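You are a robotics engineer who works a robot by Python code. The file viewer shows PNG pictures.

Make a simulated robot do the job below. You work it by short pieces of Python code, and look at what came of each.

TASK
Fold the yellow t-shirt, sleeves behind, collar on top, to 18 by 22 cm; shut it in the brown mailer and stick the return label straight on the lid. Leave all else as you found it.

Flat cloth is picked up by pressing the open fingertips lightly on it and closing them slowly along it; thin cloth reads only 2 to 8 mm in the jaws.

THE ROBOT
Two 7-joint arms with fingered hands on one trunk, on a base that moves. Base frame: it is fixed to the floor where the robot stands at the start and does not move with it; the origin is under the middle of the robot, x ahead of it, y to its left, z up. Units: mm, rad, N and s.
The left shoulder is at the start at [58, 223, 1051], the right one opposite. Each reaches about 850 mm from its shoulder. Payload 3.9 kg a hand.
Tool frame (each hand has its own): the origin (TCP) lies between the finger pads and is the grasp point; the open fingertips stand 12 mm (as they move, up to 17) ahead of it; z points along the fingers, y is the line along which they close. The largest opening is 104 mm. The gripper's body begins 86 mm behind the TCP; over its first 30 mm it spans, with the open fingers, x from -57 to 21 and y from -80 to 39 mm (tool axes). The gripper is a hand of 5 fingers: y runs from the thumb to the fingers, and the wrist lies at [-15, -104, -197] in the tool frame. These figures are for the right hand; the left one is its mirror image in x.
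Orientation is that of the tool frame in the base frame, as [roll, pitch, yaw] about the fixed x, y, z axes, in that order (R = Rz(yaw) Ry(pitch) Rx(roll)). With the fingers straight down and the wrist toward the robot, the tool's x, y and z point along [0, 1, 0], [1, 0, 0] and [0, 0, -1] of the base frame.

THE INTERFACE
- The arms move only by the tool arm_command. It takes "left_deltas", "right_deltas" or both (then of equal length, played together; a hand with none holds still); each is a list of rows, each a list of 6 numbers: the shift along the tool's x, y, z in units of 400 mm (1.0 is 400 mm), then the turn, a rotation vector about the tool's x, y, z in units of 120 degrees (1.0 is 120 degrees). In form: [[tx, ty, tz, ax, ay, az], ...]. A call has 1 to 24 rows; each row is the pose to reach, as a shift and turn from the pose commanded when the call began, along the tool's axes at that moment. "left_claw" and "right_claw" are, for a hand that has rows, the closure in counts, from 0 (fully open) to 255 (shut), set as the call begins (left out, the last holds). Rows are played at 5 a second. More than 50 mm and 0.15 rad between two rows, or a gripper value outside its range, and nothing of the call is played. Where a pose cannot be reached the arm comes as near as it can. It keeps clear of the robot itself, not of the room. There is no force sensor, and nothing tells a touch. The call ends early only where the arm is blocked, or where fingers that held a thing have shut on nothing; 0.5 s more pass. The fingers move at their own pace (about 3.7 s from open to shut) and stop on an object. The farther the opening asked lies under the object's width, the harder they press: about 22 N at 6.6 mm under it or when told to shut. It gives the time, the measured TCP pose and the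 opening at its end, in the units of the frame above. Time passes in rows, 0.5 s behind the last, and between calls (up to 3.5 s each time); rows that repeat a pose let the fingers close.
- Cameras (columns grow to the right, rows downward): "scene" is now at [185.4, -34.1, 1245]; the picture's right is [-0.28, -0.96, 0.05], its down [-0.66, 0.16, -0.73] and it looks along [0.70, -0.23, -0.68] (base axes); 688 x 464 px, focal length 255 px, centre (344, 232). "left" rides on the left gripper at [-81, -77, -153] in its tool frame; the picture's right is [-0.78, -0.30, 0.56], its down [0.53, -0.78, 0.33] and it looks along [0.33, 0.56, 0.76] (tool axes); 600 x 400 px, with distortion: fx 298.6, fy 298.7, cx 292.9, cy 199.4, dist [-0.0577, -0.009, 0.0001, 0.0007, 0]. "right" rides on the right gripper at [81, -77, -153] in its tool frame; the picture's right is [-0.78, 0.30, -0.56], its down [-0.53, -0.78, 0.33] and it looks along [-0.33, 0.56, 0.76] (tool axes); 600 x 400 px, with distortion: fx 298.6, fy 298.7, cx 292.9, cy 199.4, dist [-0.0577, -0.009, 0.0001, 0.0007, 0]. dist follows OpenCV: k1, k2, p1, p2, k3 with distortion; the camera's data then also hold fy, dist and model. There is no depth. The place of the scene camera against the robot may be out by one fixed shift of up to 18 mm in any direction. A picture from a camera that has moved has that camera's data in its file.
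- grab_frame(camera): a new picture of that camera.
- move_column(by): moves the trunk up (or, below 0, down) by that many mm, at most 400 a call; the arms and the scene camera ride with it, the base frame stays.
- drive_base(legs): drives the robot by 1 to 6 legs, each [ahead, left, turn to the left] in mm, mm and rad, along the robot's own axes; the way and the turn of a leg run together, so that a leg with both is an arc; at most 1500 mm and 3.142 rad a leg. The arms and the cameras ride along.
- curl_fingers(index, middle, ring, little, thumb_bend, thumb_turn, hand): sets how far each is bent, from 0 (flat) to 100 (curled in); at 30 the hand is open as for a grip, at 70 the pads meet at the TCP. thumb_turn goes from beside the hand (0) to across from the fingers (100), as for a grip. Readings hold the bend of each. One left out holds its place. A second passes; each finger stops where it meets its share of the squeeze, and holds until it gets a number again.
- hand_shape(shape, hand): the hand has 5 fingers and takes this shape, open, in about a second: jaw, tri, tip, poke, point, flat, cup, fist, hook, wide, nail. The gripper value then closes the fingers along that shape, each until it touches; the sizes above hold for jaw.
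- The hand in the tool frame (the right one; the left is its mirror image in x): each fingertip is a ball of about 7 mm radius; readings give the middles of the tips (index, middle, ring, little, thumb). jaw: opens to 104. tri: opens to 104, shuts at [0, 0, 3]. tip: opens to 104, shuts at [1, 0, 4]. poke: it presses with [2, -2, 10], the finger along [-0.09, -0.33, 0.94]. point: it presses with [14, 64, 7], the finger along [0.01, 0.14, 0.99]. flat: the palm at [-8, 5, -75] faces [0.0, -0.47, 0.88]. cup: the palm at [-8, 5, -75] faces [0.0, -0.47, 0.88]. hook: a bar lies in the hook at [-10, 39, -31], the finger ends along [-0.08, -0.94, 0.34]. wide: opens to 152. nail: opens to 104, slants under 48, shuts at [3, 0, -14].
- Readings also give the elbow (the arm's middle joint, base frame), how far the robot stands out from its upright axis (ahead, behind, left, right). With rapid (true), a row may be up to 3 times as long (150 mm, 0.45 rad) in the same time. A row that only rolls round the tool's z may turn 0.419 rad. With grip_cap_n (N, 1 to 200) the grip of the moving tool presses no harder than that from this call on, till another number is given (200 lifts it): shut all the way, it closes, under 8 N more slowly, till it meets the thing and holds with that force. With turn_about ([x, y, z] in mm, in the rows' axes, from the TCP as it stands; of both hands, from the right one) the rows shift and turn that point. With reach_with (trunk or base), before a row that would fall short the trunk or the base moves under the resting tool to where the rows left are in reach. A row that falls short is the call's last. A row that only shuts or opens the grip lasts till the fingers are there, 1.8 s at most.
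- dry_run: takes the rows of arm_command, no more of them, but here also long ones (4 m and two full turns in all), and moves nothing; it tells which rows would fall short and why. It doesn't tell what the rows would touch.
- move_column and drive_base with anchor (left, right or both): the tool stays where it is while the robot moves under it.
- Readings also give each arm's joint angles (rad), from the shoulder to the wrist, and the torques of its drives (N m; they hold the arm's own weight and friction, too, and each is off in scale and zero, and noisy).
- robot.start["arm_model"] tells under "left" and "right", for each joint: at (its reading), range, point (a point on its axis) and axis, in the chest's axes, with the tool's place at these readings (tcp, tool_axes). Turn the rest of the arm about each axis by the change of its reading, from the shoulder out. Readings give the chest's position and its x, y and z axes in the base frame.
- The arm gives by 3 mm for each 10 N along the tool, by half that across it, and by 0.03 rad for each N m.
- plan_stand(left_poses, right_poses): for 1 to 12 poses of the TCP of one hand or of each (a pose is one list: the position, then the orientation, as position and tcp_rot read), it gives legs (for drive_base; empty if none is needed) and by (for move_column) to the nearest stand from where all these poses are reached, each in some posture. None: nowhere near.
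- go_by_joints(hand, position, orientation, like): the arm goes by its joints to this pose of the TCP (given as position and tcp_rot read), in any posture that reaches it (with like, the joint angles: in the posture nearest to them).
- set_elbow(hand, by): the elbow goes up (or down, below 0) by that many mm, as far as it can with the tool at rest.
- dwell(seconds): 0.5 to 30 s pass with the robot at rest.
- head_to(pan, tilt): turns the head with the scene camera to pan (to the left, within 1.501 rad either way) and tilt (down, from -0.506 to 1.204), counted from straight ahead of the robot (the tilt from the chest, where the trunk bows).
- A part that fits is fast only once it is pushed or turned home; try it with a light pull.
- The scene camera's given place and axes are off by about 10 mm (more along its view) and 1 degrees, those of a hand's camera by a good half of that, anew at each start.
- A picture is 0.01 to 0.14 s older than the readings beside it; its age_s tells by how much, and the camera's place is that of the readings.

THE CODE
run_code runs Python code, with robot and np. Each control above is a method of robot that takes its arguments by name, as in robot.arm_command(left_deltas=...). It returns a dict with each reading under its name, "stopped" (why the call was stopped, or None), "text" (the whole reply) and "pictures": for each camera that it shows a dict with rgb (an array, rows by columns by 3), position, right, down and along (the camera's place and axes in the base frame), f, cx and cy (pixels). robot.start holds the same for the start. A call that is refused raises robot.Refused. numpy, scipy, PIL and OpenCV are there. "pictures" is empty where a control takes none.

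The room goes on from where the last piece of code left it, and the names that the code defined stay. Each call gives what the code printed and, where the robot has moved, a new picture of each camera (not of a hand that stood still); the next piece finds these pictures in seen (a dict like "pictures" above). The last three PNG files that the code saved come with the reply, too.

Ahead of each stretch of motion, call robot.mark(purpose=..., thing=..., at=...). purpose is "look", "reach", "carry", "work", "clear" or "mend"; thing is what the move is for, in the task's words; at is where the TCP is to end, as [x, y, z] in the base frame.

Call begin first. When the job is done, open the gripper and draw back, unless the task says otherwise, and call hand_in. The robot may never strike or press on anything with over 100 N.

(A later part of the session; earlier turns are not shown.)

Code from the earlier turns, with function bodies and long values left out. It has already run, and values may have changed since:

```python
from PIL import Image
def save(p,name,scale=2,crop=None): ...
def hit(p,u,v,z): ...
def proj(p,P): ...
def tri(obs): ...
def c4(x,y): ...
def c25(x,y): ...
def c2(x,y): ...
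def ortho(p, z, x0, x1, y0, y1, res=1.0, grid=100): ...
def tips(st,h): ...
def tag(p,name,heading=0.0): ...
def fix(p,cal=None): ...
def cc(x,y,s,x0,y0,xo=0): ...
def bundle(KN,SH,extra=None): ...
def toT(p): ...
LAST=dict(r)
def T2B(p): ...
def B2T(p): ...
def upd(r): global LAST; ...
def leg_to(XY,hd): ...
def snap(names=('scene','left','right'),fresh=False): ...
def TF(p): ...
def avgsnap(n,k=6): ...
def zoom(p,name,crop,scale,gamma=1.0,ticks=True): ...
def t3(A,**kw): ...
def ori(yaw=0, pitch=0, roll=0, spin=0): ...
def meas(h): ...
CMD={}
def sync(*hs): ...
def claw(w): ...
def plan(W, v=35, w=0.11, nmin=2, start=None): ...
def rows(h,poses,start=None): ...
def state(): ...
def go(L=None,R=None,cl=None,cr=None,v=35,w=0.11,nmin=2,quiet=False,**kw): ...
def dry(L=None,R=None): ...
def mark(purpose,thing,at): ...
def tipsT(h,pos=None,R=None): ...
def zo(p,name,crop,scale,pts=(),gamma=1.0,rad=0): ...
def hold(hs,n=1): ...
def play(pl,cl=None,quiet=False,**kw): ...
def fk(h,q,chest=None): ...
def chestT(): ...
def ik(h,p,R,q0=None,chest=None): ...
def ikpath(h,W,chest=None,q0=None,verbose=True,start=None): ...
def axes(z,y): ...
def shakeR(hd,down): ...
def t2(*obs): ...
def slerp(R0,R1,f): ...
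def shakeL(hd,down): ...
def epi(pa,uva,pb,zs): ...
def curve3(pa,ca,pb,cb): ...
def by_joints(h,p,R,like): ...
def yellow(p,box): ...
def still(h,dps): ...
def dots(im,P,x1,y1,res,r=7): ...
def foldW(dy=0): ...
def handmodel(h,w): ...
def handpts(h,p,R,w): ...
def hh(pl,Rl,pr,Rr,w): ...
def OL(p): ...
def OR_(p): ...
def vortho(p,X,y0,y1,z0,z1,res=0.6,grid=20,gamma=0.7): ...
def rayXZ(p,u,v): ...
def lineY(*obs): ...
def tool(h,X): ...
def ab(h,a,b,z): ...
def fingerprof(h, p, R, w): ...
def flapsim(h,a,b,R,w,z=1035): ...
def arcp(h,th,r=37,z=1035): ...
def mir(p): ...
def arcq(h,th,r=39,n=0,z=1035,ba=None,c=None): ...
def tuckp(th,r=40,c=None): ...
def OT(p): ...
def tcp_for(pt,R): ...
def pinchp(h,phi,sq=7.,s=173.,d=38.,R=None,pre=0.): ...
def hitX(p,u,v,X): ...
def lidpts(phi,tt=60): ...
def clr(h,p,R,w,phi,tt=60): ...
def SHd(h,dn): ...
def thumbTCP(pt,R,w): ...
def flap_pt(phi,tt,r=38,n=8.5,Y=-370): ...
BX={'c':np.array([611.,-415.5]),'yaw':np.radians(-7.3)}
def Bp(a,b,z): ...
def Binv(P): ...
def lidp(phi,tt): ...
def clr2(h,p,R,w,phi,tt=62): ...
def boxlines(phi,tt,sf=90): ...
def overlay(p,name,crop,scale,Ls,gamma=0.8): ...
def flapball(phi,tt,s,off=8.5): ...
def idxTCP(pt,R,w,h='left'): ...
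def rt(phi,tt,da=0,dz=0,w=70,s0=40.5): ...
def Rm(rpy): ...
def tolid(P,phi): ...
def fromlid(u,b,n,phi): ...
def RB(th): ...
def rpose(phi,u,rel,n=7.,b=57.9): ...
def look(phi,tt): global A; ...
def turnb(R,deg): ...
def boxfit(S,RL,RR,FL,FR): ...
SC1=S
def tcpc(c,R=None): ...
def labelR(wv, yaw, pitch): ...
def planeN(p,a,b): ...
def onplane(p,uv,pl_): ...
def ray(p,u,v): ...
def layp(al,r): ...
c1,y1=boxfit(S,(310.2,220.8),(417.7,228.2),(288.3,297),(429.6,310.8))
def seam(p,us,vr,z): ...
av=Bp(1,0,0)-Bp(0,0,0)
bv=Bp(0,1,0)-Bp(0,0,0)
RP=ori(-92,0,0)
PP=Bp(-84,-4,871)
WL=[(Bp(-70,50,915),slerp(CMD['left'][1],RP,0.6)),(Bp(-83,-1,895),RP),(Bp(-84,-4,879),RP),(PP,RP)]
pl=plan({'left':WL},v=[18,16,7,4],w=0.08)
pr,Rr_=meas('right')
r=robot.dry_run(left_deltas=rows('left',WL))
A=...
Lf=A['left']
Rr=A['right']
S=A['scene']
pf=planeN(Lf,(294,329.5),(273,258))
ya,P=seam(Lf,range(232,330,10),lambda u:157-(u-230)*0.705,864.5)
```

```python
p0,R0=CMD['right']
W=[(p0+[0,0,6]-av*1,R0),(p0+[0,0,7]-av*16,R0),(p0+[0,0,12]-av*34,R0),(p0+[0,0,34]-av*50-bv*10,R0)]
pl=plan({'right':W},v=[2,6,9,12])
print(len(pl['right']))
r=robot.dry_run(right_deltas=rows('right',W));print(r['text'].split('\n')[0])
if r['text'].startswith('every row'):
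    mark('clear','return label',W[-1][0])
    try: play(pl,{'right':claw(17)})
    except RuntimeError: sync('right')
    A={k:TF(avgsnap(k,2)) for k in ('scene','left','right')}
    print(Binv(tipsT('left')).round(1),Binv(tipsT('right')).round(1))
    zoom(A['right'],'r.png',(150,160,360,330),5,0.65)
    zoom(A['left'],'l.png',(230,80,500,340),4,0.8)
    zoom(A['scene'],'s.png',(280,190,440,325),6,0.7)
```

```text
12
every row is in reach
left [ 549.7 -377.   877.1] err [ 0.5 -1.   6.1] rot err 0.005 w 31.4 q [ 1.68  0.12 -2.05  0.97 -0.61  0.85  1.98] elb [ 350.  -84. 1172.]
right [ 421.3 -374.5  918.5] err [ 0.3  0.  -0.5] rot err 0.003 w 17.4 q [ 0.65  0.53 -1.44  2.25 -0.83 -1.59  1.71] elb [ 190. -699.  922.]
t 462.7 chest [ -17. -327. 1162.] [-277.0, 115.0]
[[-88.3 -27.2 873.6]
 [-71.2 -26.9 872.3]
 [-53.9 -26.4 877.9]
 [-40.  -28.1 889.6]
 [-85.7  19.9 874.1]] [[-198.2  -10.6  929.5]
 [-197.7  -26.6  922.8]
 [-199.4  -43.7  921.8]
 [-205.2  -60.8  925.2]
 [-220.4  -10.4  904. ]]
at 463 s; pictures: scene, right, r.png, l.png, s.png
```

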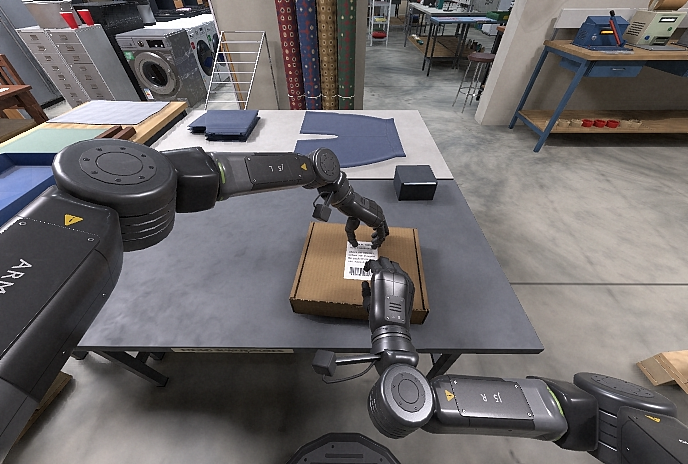

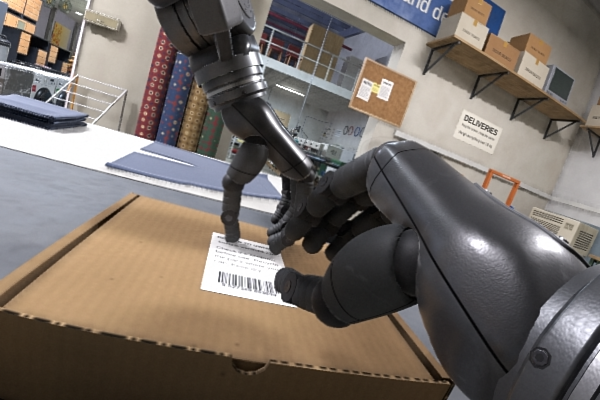

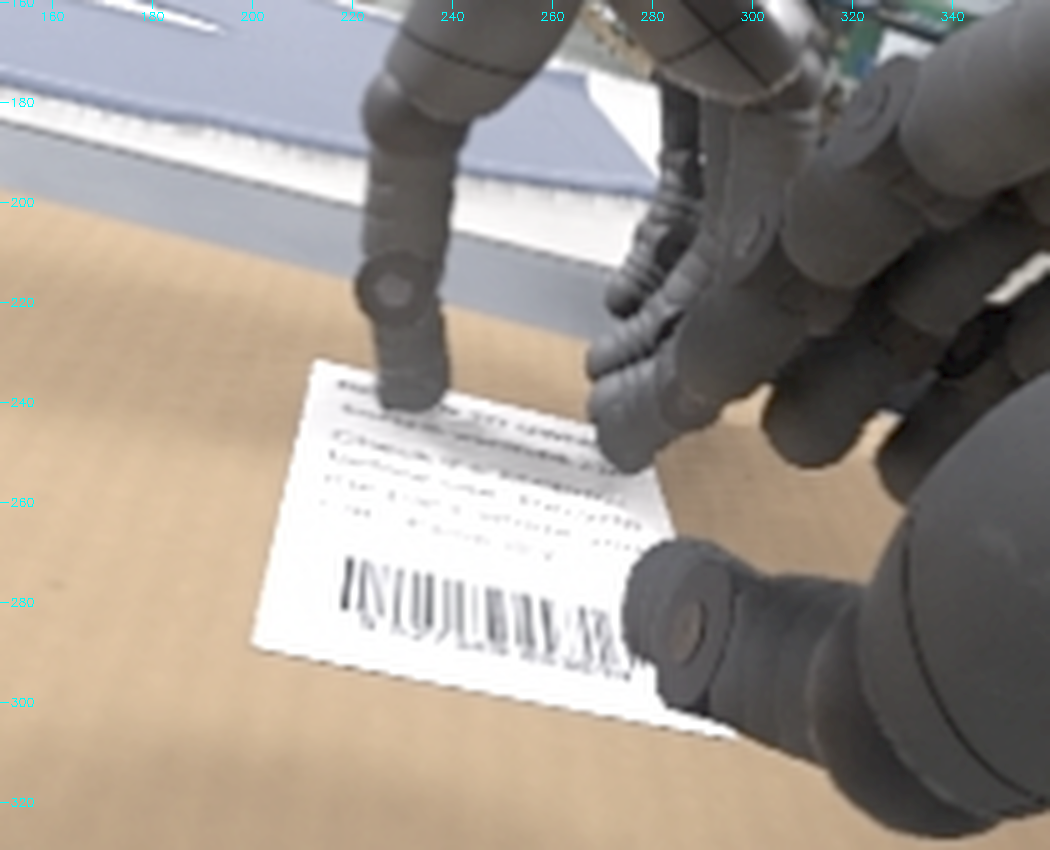

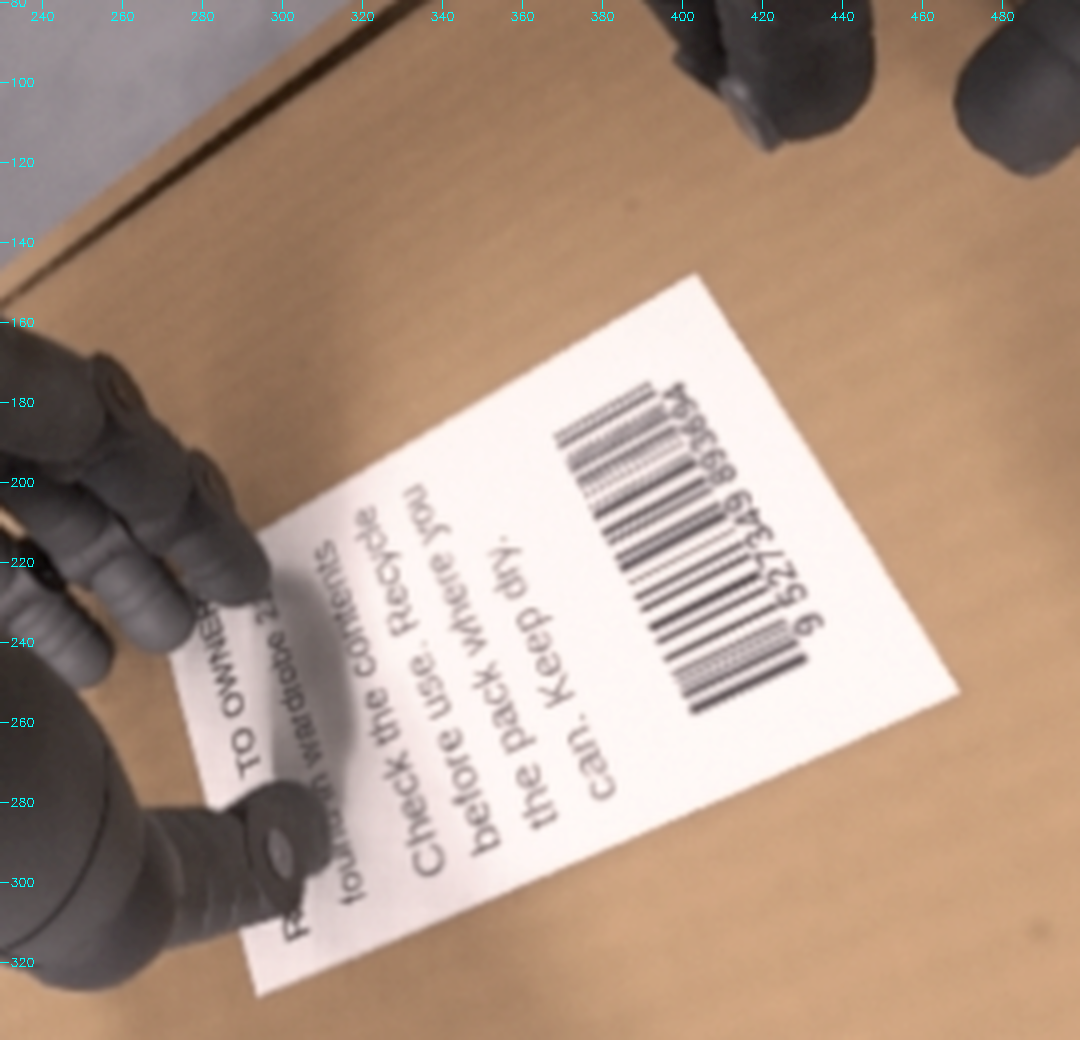

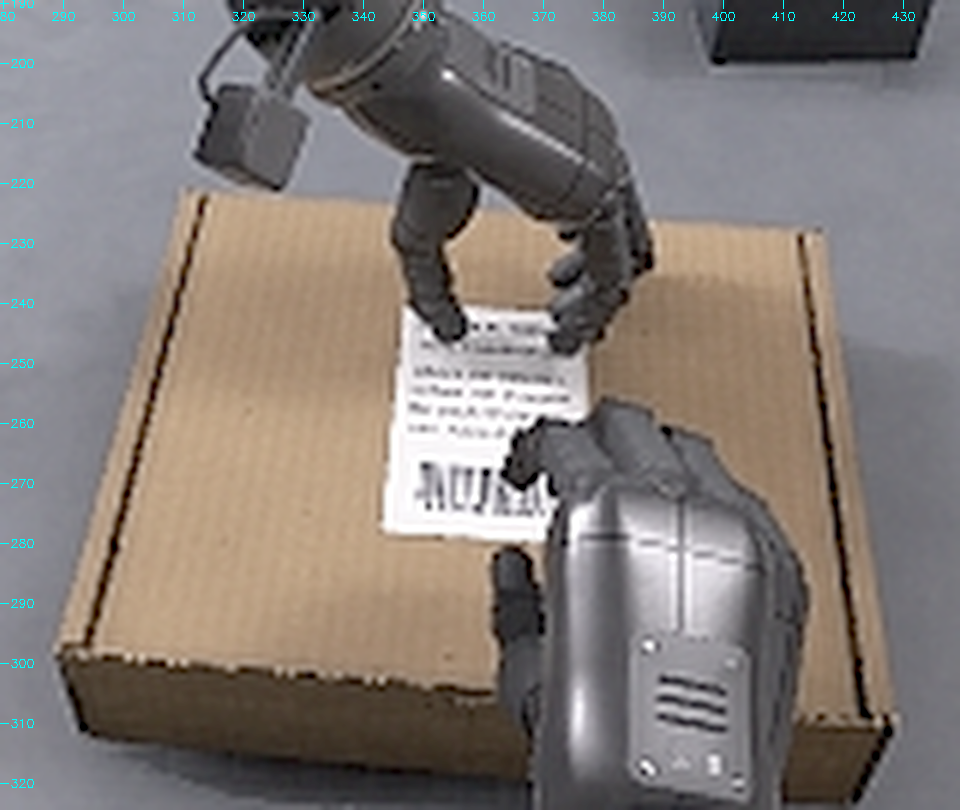

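```python
Lf=A['left'];Rr=A['right'];S=A['scene']
print('FL',Binv(t3(A,left=(293.7,328.5),right=(212.3,231))[0]),'NL',Binv(t3(A,left=(469.5,252.3),right=(199.3,288.8))[0]),'NR',Binv(t3(A,left=(403.5,147.5),right=(297,307.3))[0]))
P=Binv(np.array([hit(Lf,*uv,z) for uv,z in [((293.7,328.5),865.5),((469.5,252.3),863.5),((403.5,147.5),863.5),((295,212.5),865)]]));print(P.round(1))
print('left side',np.degrees(np.arctan2(P[0,1]-P[1,1],P[0,0]-P[1,0])).round(1),'near edge',np.degrees(np.arctan2(-(P[1,0]-P[2,0]),P[1,1]-P[2,1])).round(1),'right side',np.degrees(np.arctan2(P[3,1]-P[2,1],P[3,0]-P[2,0])).round(1))
print('scene',Binv(np.array([hit(S,*uv,863) for uv in [(346.5,240),(343.3,277.7),(370,279.5)]])).round(1))
```

```text
FL [[-67.16  39.2  866.4 ]] NL [[-179.77   36.99  862.8 ]] NR [[-178.87  -39.17  863.1 ]]
[[ -66.7   39.2  865.5]
 [-179.9   37.6  863.5]
 [-178.8  -38.1  863.5]
 [ -91.3  -36.7  865. ]]
left side 0.8 near edge 0.8 right side 0.9
scene [[ -62.6   39.3  863. ]
 [-179.4   35.3  863. ]
 [-178.1  -24.8  863. ]]
at 463 s; pictures: none, as the robot has not moved
```

```python
def zs(a): return 878.5+(a+84)*2.5/84
st=[(-79,9),(-103,-8),(-124,9),(-146,-8),(-170,8)]
RP2=ori(-93,0,0);rowsL=[];prev=Binv(CMD['left'][0])[0][:2]
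for i,(a,b) in enumerate(st):
    rowsL+=[(Bp(prev[0],prev[1],zs(prev[0])+7),RP2),(Bp(a,b,zs(a)+8),RP2),(Bp(a,b,zs(a)),RP2),(Bp(a,b,zs(a)-6),RP2),(Bp(a,b,zs(a)-6),RP2)]
    prev=(a,b)
rowsL=rowsL[:24]
RE=ori(5,35,0);p0,R0=CMD['right']
WR=[((428,-430,940),slerp(R0,RE,0.2)),((470,-640,950),RE)]
plr=plan({'right':WR},v=22,w=0.06)['right'];print(len(plr))
plr+=[plr[-1]]*(24-len(plr))
print([hh(a,b,p,R,32)[0] for (a,b),(p,R) in zip(rowsL,plr)]);print([clr2('right',p,R,min(70,17+6*i),90,90)['box'] for i,(p,R) in enumerate(plr)])
ikpath('right',WR)
r=robot.dry_run(left_deltas=rows('left',rowsL),right_deltas=rows('right',plr));print(r['text'].split('\n')[0])
if r['text'].startswith('every row'):
    mark('work','return label',rowsL[-1][0])
    try: play({'left':rowsL,'right':plr},{'right':claw(70)})
    except RuntimeError: sync()
    A={k:TF(avgsnap(k,2)) for k in ('scene','left')}
    print(Binv(tipsT('left')).round(1))
    zoom(A['left'],'l.png',(120,100,450,380),3.3,0.8)
    zoom(A['scene'],'s.png',(280,190,440,325),6,0.7)
```

```text
14
[83, 84, 83, 87, 94, 101, 86, 103, 121, 138, 153, 187, 209, 217, 217, 215, 197, 198, 199, 199, 197, 208, 211, 212]
[40, 47, 52, 53, 53, 53, 52, 54, 63, 77, 95, 114, 135, 142, 142, 142, 142, 142, 142, 142, 142, 142, 142, 142]
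right [ 428. -430.  940.] err 0.1 q [ 0.49  0.69 -1.14  2.39 -0.68 -1.39  1.52] margin 0.13 j4 elb [ 141. -745.  927.] wr [ 268. -457.  989.]
right [ 470. -640.  950.] err 0.1 q [ 0.62  1.46 -0.95  2.27 -0.09 -0.71  1.54] margin 0.24 j4 elb [  58. -873. 1123.] wr [ 325. -668. 1035.]
every row is in reach
left [ 465.1 -357.1  875. ] err [ 0.3 -1.3  5.1] rot err 0.005 w 33.3 q [ 1.82  0.29 -2.17  1.48 -0.69  0.59  2.15] elb [ 338.  -28. 1214.]
right [ 470.3 -641.   949.2] err [ 0.3 -1.  -0.8] rot err 0.006 w 71.4 q [ 0.87  1.47 -1.21  2.28 -0.12 -0.72  1.59] elb [  63. -874. 1131.]
t 468.0 chest [ -18. -328. 1162.] [-277.0, 115.0]
[[-174.8  -15.4  871.3]
 [-158.   -14.6  871.5]
 [-140.4  -15.1  875.6]
 [-126.6  -17.2  887.3]
 [-170.5   31.3  872.3]]
at 468 s; pictures: scene, right, left, l.png, s.png
```

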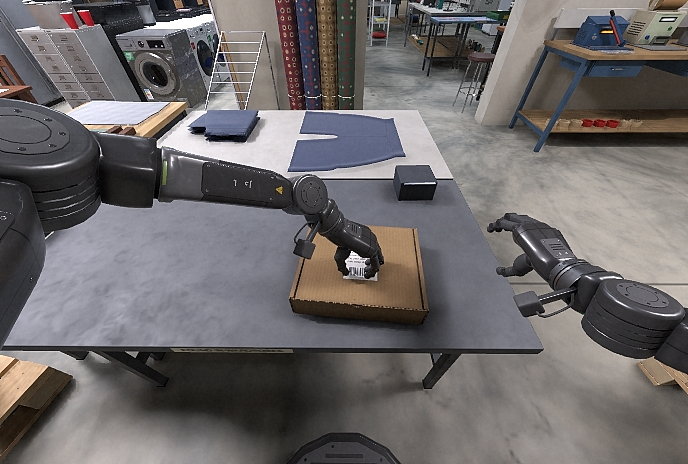

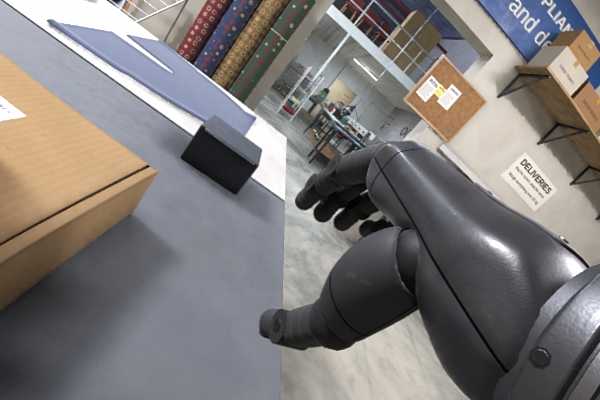

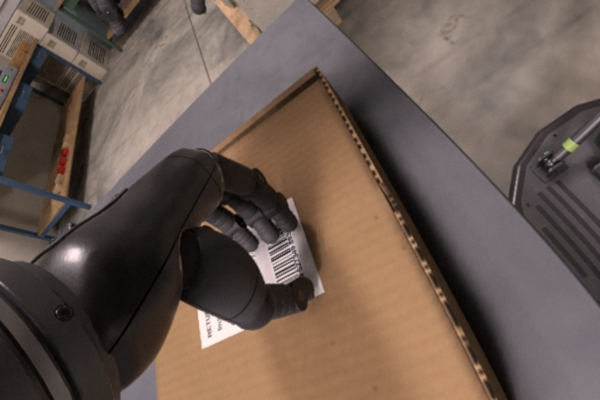

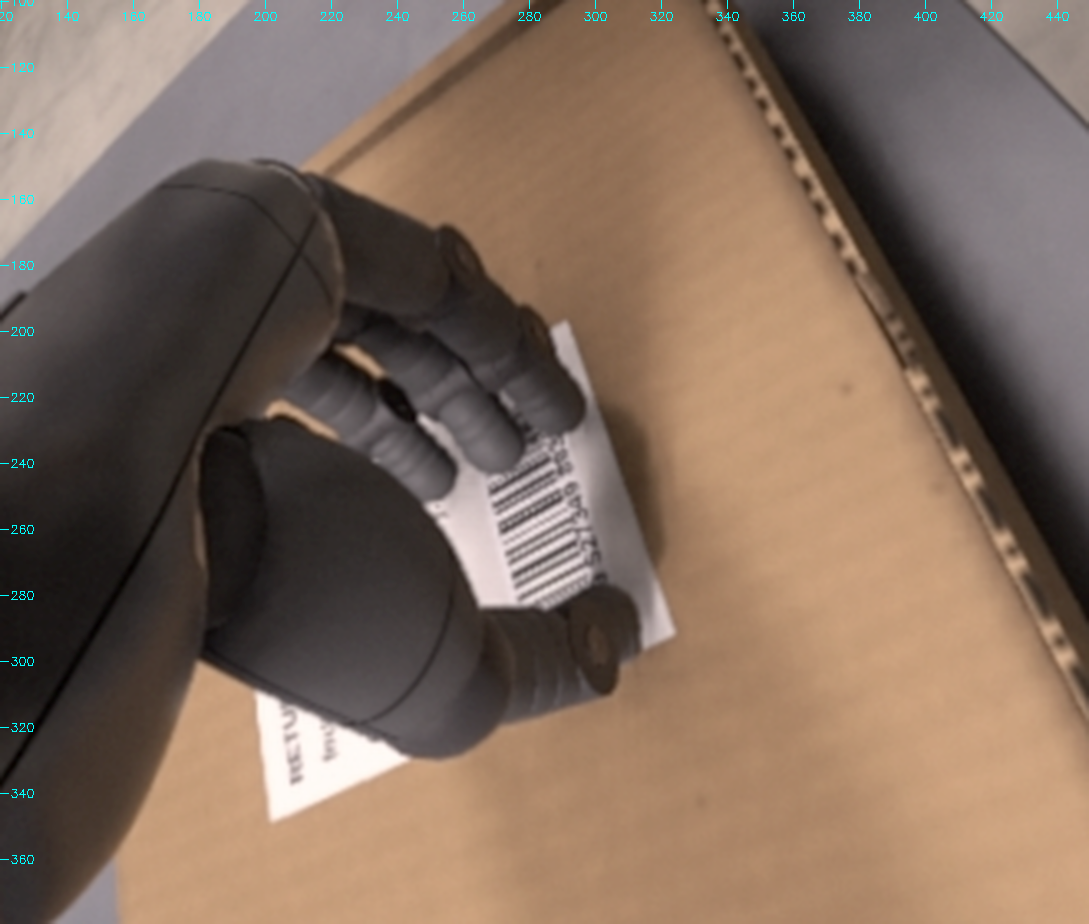

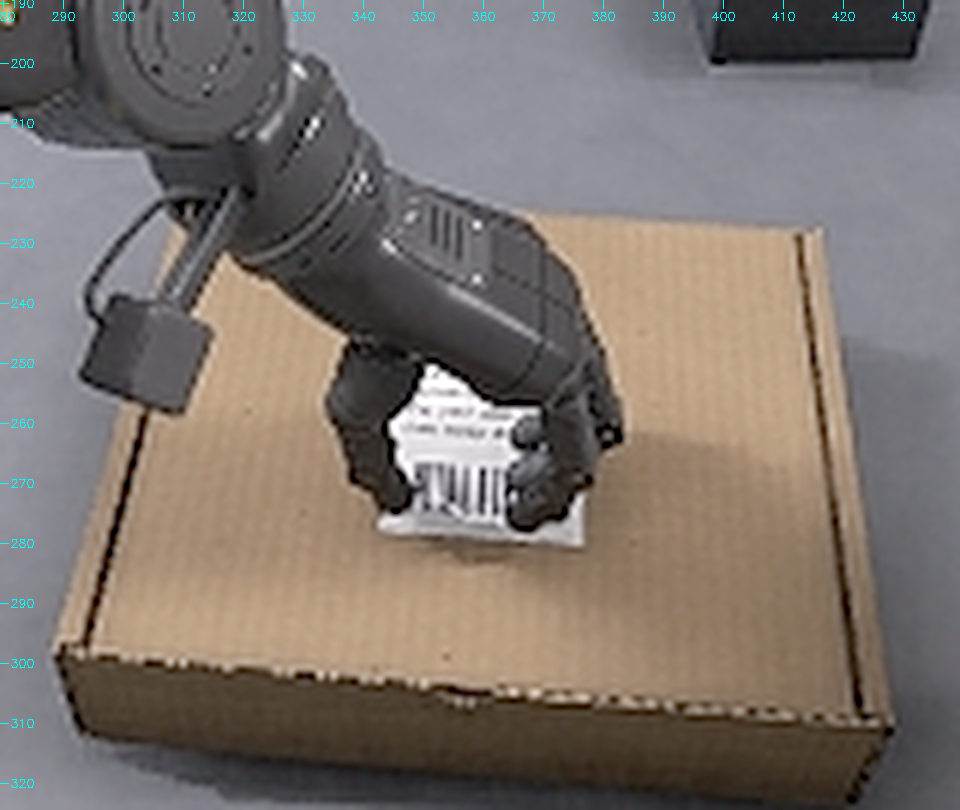

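```python
a,b=-168,-9;prev=Binv(CMD['left'][0])[0][:2]
rowsL=[(Bp(prev[0],prev[1],zs(prev[0])+7),RP2),(Bp(a,b,zs(a)+8),RP2),(Bp(a,b,zs(a)),RP2),(Bp(a,b,zs(a)-6),RP2),(Bp(a,b,zs(a)-6),RP2)]
mark('work','return label',rowsL[-1][0])
try: play({'left':rowsL},quiet=True)
except RuntimeError: sync()
print(Binv(tipsT('left')).round(1))
LE=np.array([470,-90,985.]);RLE=ori(-55,15,0)
WL=[(CMD['left'][0]+[0,3,35],RP2),(CMD['left'][0]+[0,70,90],slerp(RP2,RLE,0.25)),(LE,RLE)]
r=robot.dry_run(left_deltas=rows('left',WL));print(r['text'].split('\n')[0])
if r['text'].startswith('every row'):
    mark('clear','return label',LE)
    pl=plan({'left':WL},v=[16,26,30],w=0.1)
    try: play(pl,{'left':claw(75)})
    except RuntimeError: sync()
    A={k:TF(avgsnap(k,4)) for k in ('scene','left','right')}
    zoom(A['scene'],'s.png',(275,150,450,335),6,0.75)
```

```text
[[-174.6  -32.5  872. ]
 [-155.2  -33.6  872.4]
 [-138.4  -32.6  875.4]
 [-124.6  -34.6  887.1]
 [-168.1   13.6  872.4]]
every row is in reach
left [471.2 -90.3 985.3] err [ 1.2 -0.3  0.3] rot err 0.001 w 74.0 q [ 2.12  1.21 -2.22  1.9  -0.92  0.54  2.45] elb [ 143.  198. 1212.]
right [ 470.5 -640.1  949.4] err [ 0.5 -0.1 -0.6] rot err 0.006 w 71.4 q [ 0.87  1.47 -1.21  2.28 -0.12 -0.72  1.6 ] elb [  62. -875. 1131.]
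t 473.4 chest [ -17. -327. 1162.] [-277.0, 115.0]
at 473 s; pictures: scene, left, s.png
```

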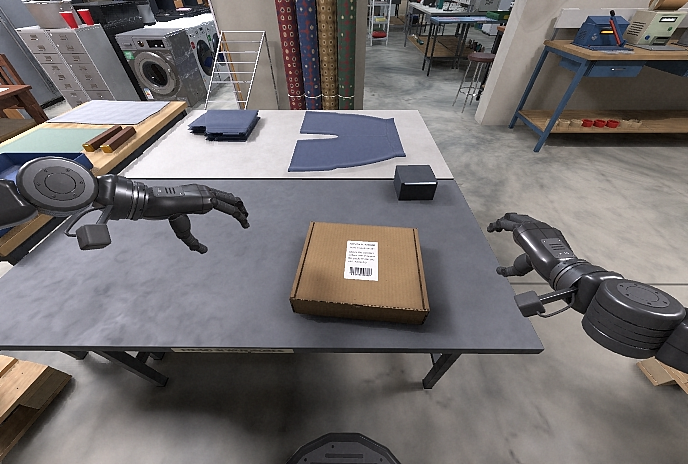

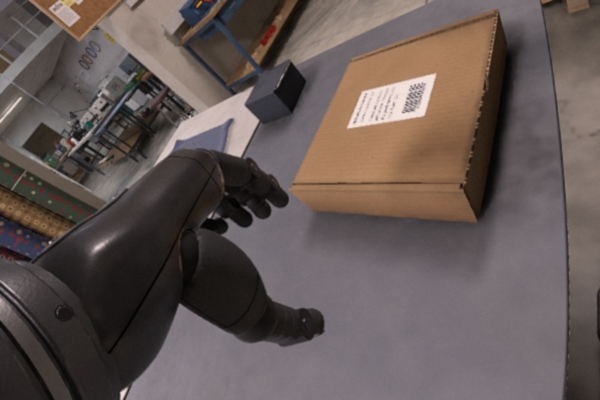

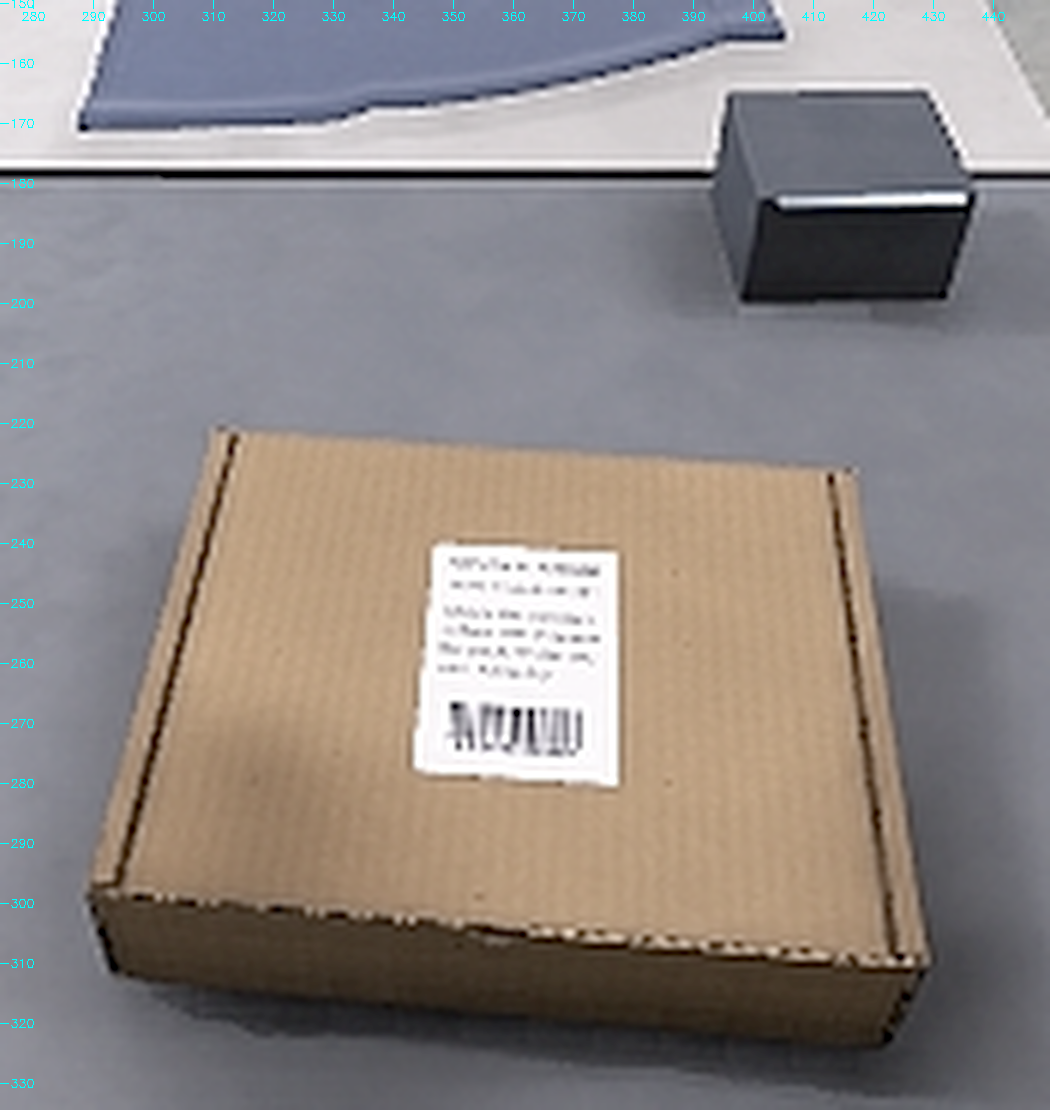

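```python
S=TF(avgsnap('scene',6));Lf=TF(avgsnap('left',4))
c2,y2=boxfit(S,(310,220.6),(417.5,227.8),(288.5,296.8),(429.5,310.3))
BX['c']=c2+120*np.array([np.cos(y2),np.sin(y2)]);BX['yaw']=y2
P=Binv(np.array([hit(S,*uv,z) for uv,z in [((346.3,239.8),862),((377.5,241.2),862),((343,277.7),860),((377.5,280.4),860)]]));print(P.round(1))
d1=P[0]+P[1]-P[2]-P[3];d2=P[0]+P[2]-P[1]-P[3];print('label skew',np.degrees([np.arctan2(d1[1],d1[0]),np.arctan2(-d2[0],d2[1])]).round(1),'centre',P.mean(0).round(1))
print('dispenser',hit(S,397.7,199.7,800).round(),hit(S,432.3,199.3,800).round(),'before',hit(SC1,395,186.4,800).round(),hit(SC1,427.2,186.2,800).round())
zoom(Lf,'l.png',(280,0,520,235),4.4,0.75)
Image.fromarray(np.vstack([robot.start['pictures']['scene']['rgb'],S['rgb'].astype(np.uint8)])).save('cmp.png')
```

```text
[[648.9, -233.0], [621.9, -526.9], [409.1, -211.7], [380.1, -503.9]] centre [ 515.  -368.9] yaw -5.4 [-5.3 -5.5] size 242.0 294.0
[[ -62.4   40.1  862. ]
 [ -59.3  -40.1  862. ]
 [-178.7   36.6  860. ]
 [-178.2  -41.3  860. ]]
label skew [1.1 1.3] centre [-119.7   -1.1  861. ]
dispenser [ 825. -511.  800.] [ 828. -631.  800.] before [ 827. -512.  800.] [ 829. -630.  800.]
at 473 s; pictures: l.png, cmp.png
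```

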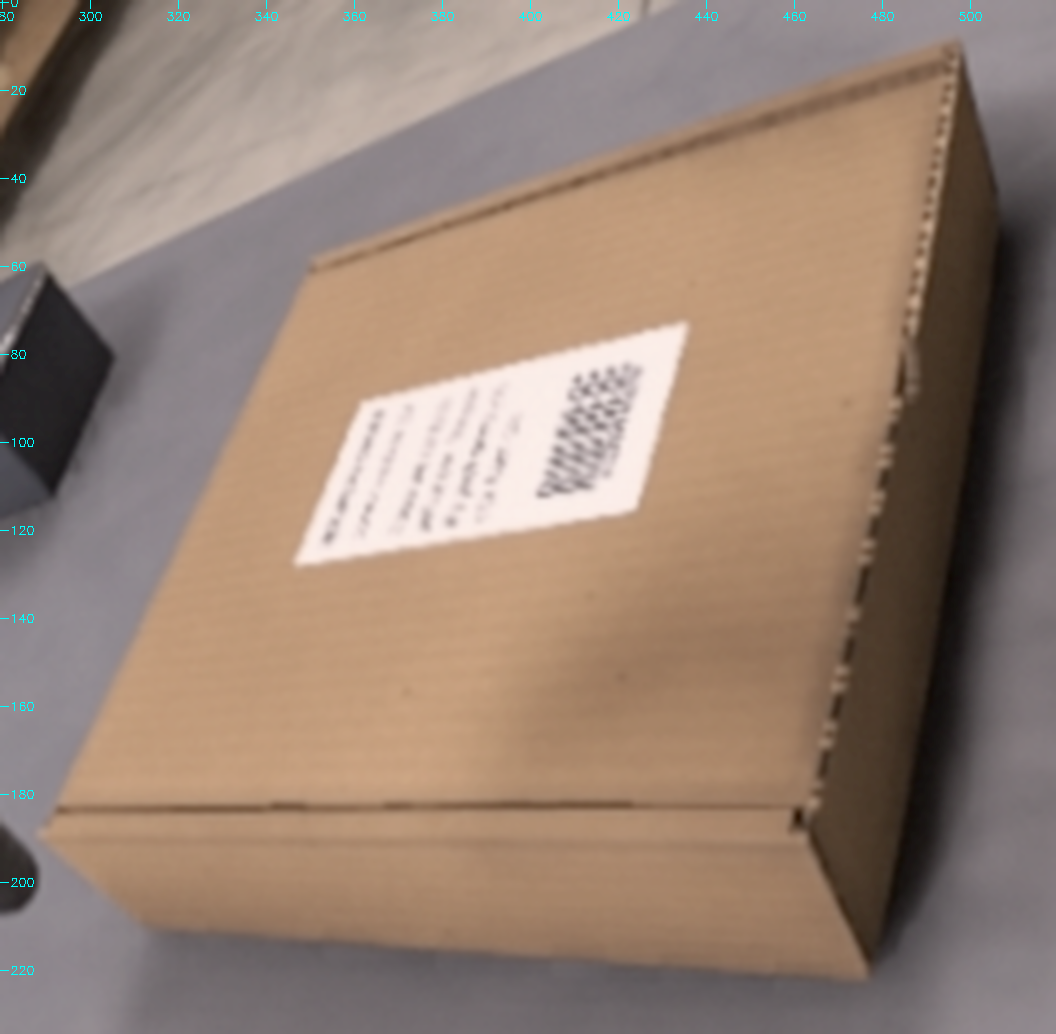

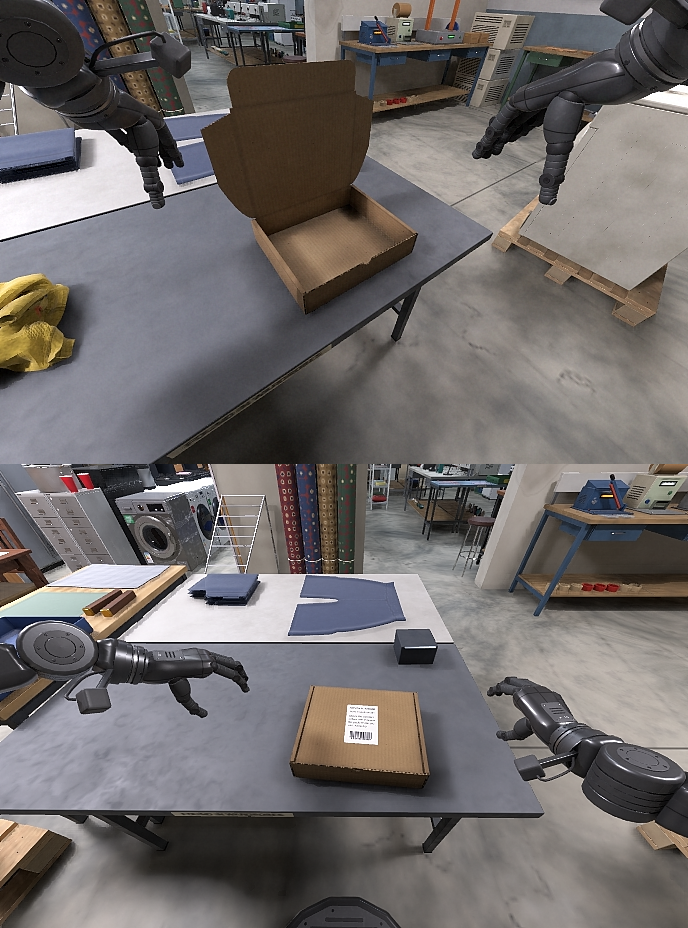

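Request:
hand_in()

```text
Handed in.
```

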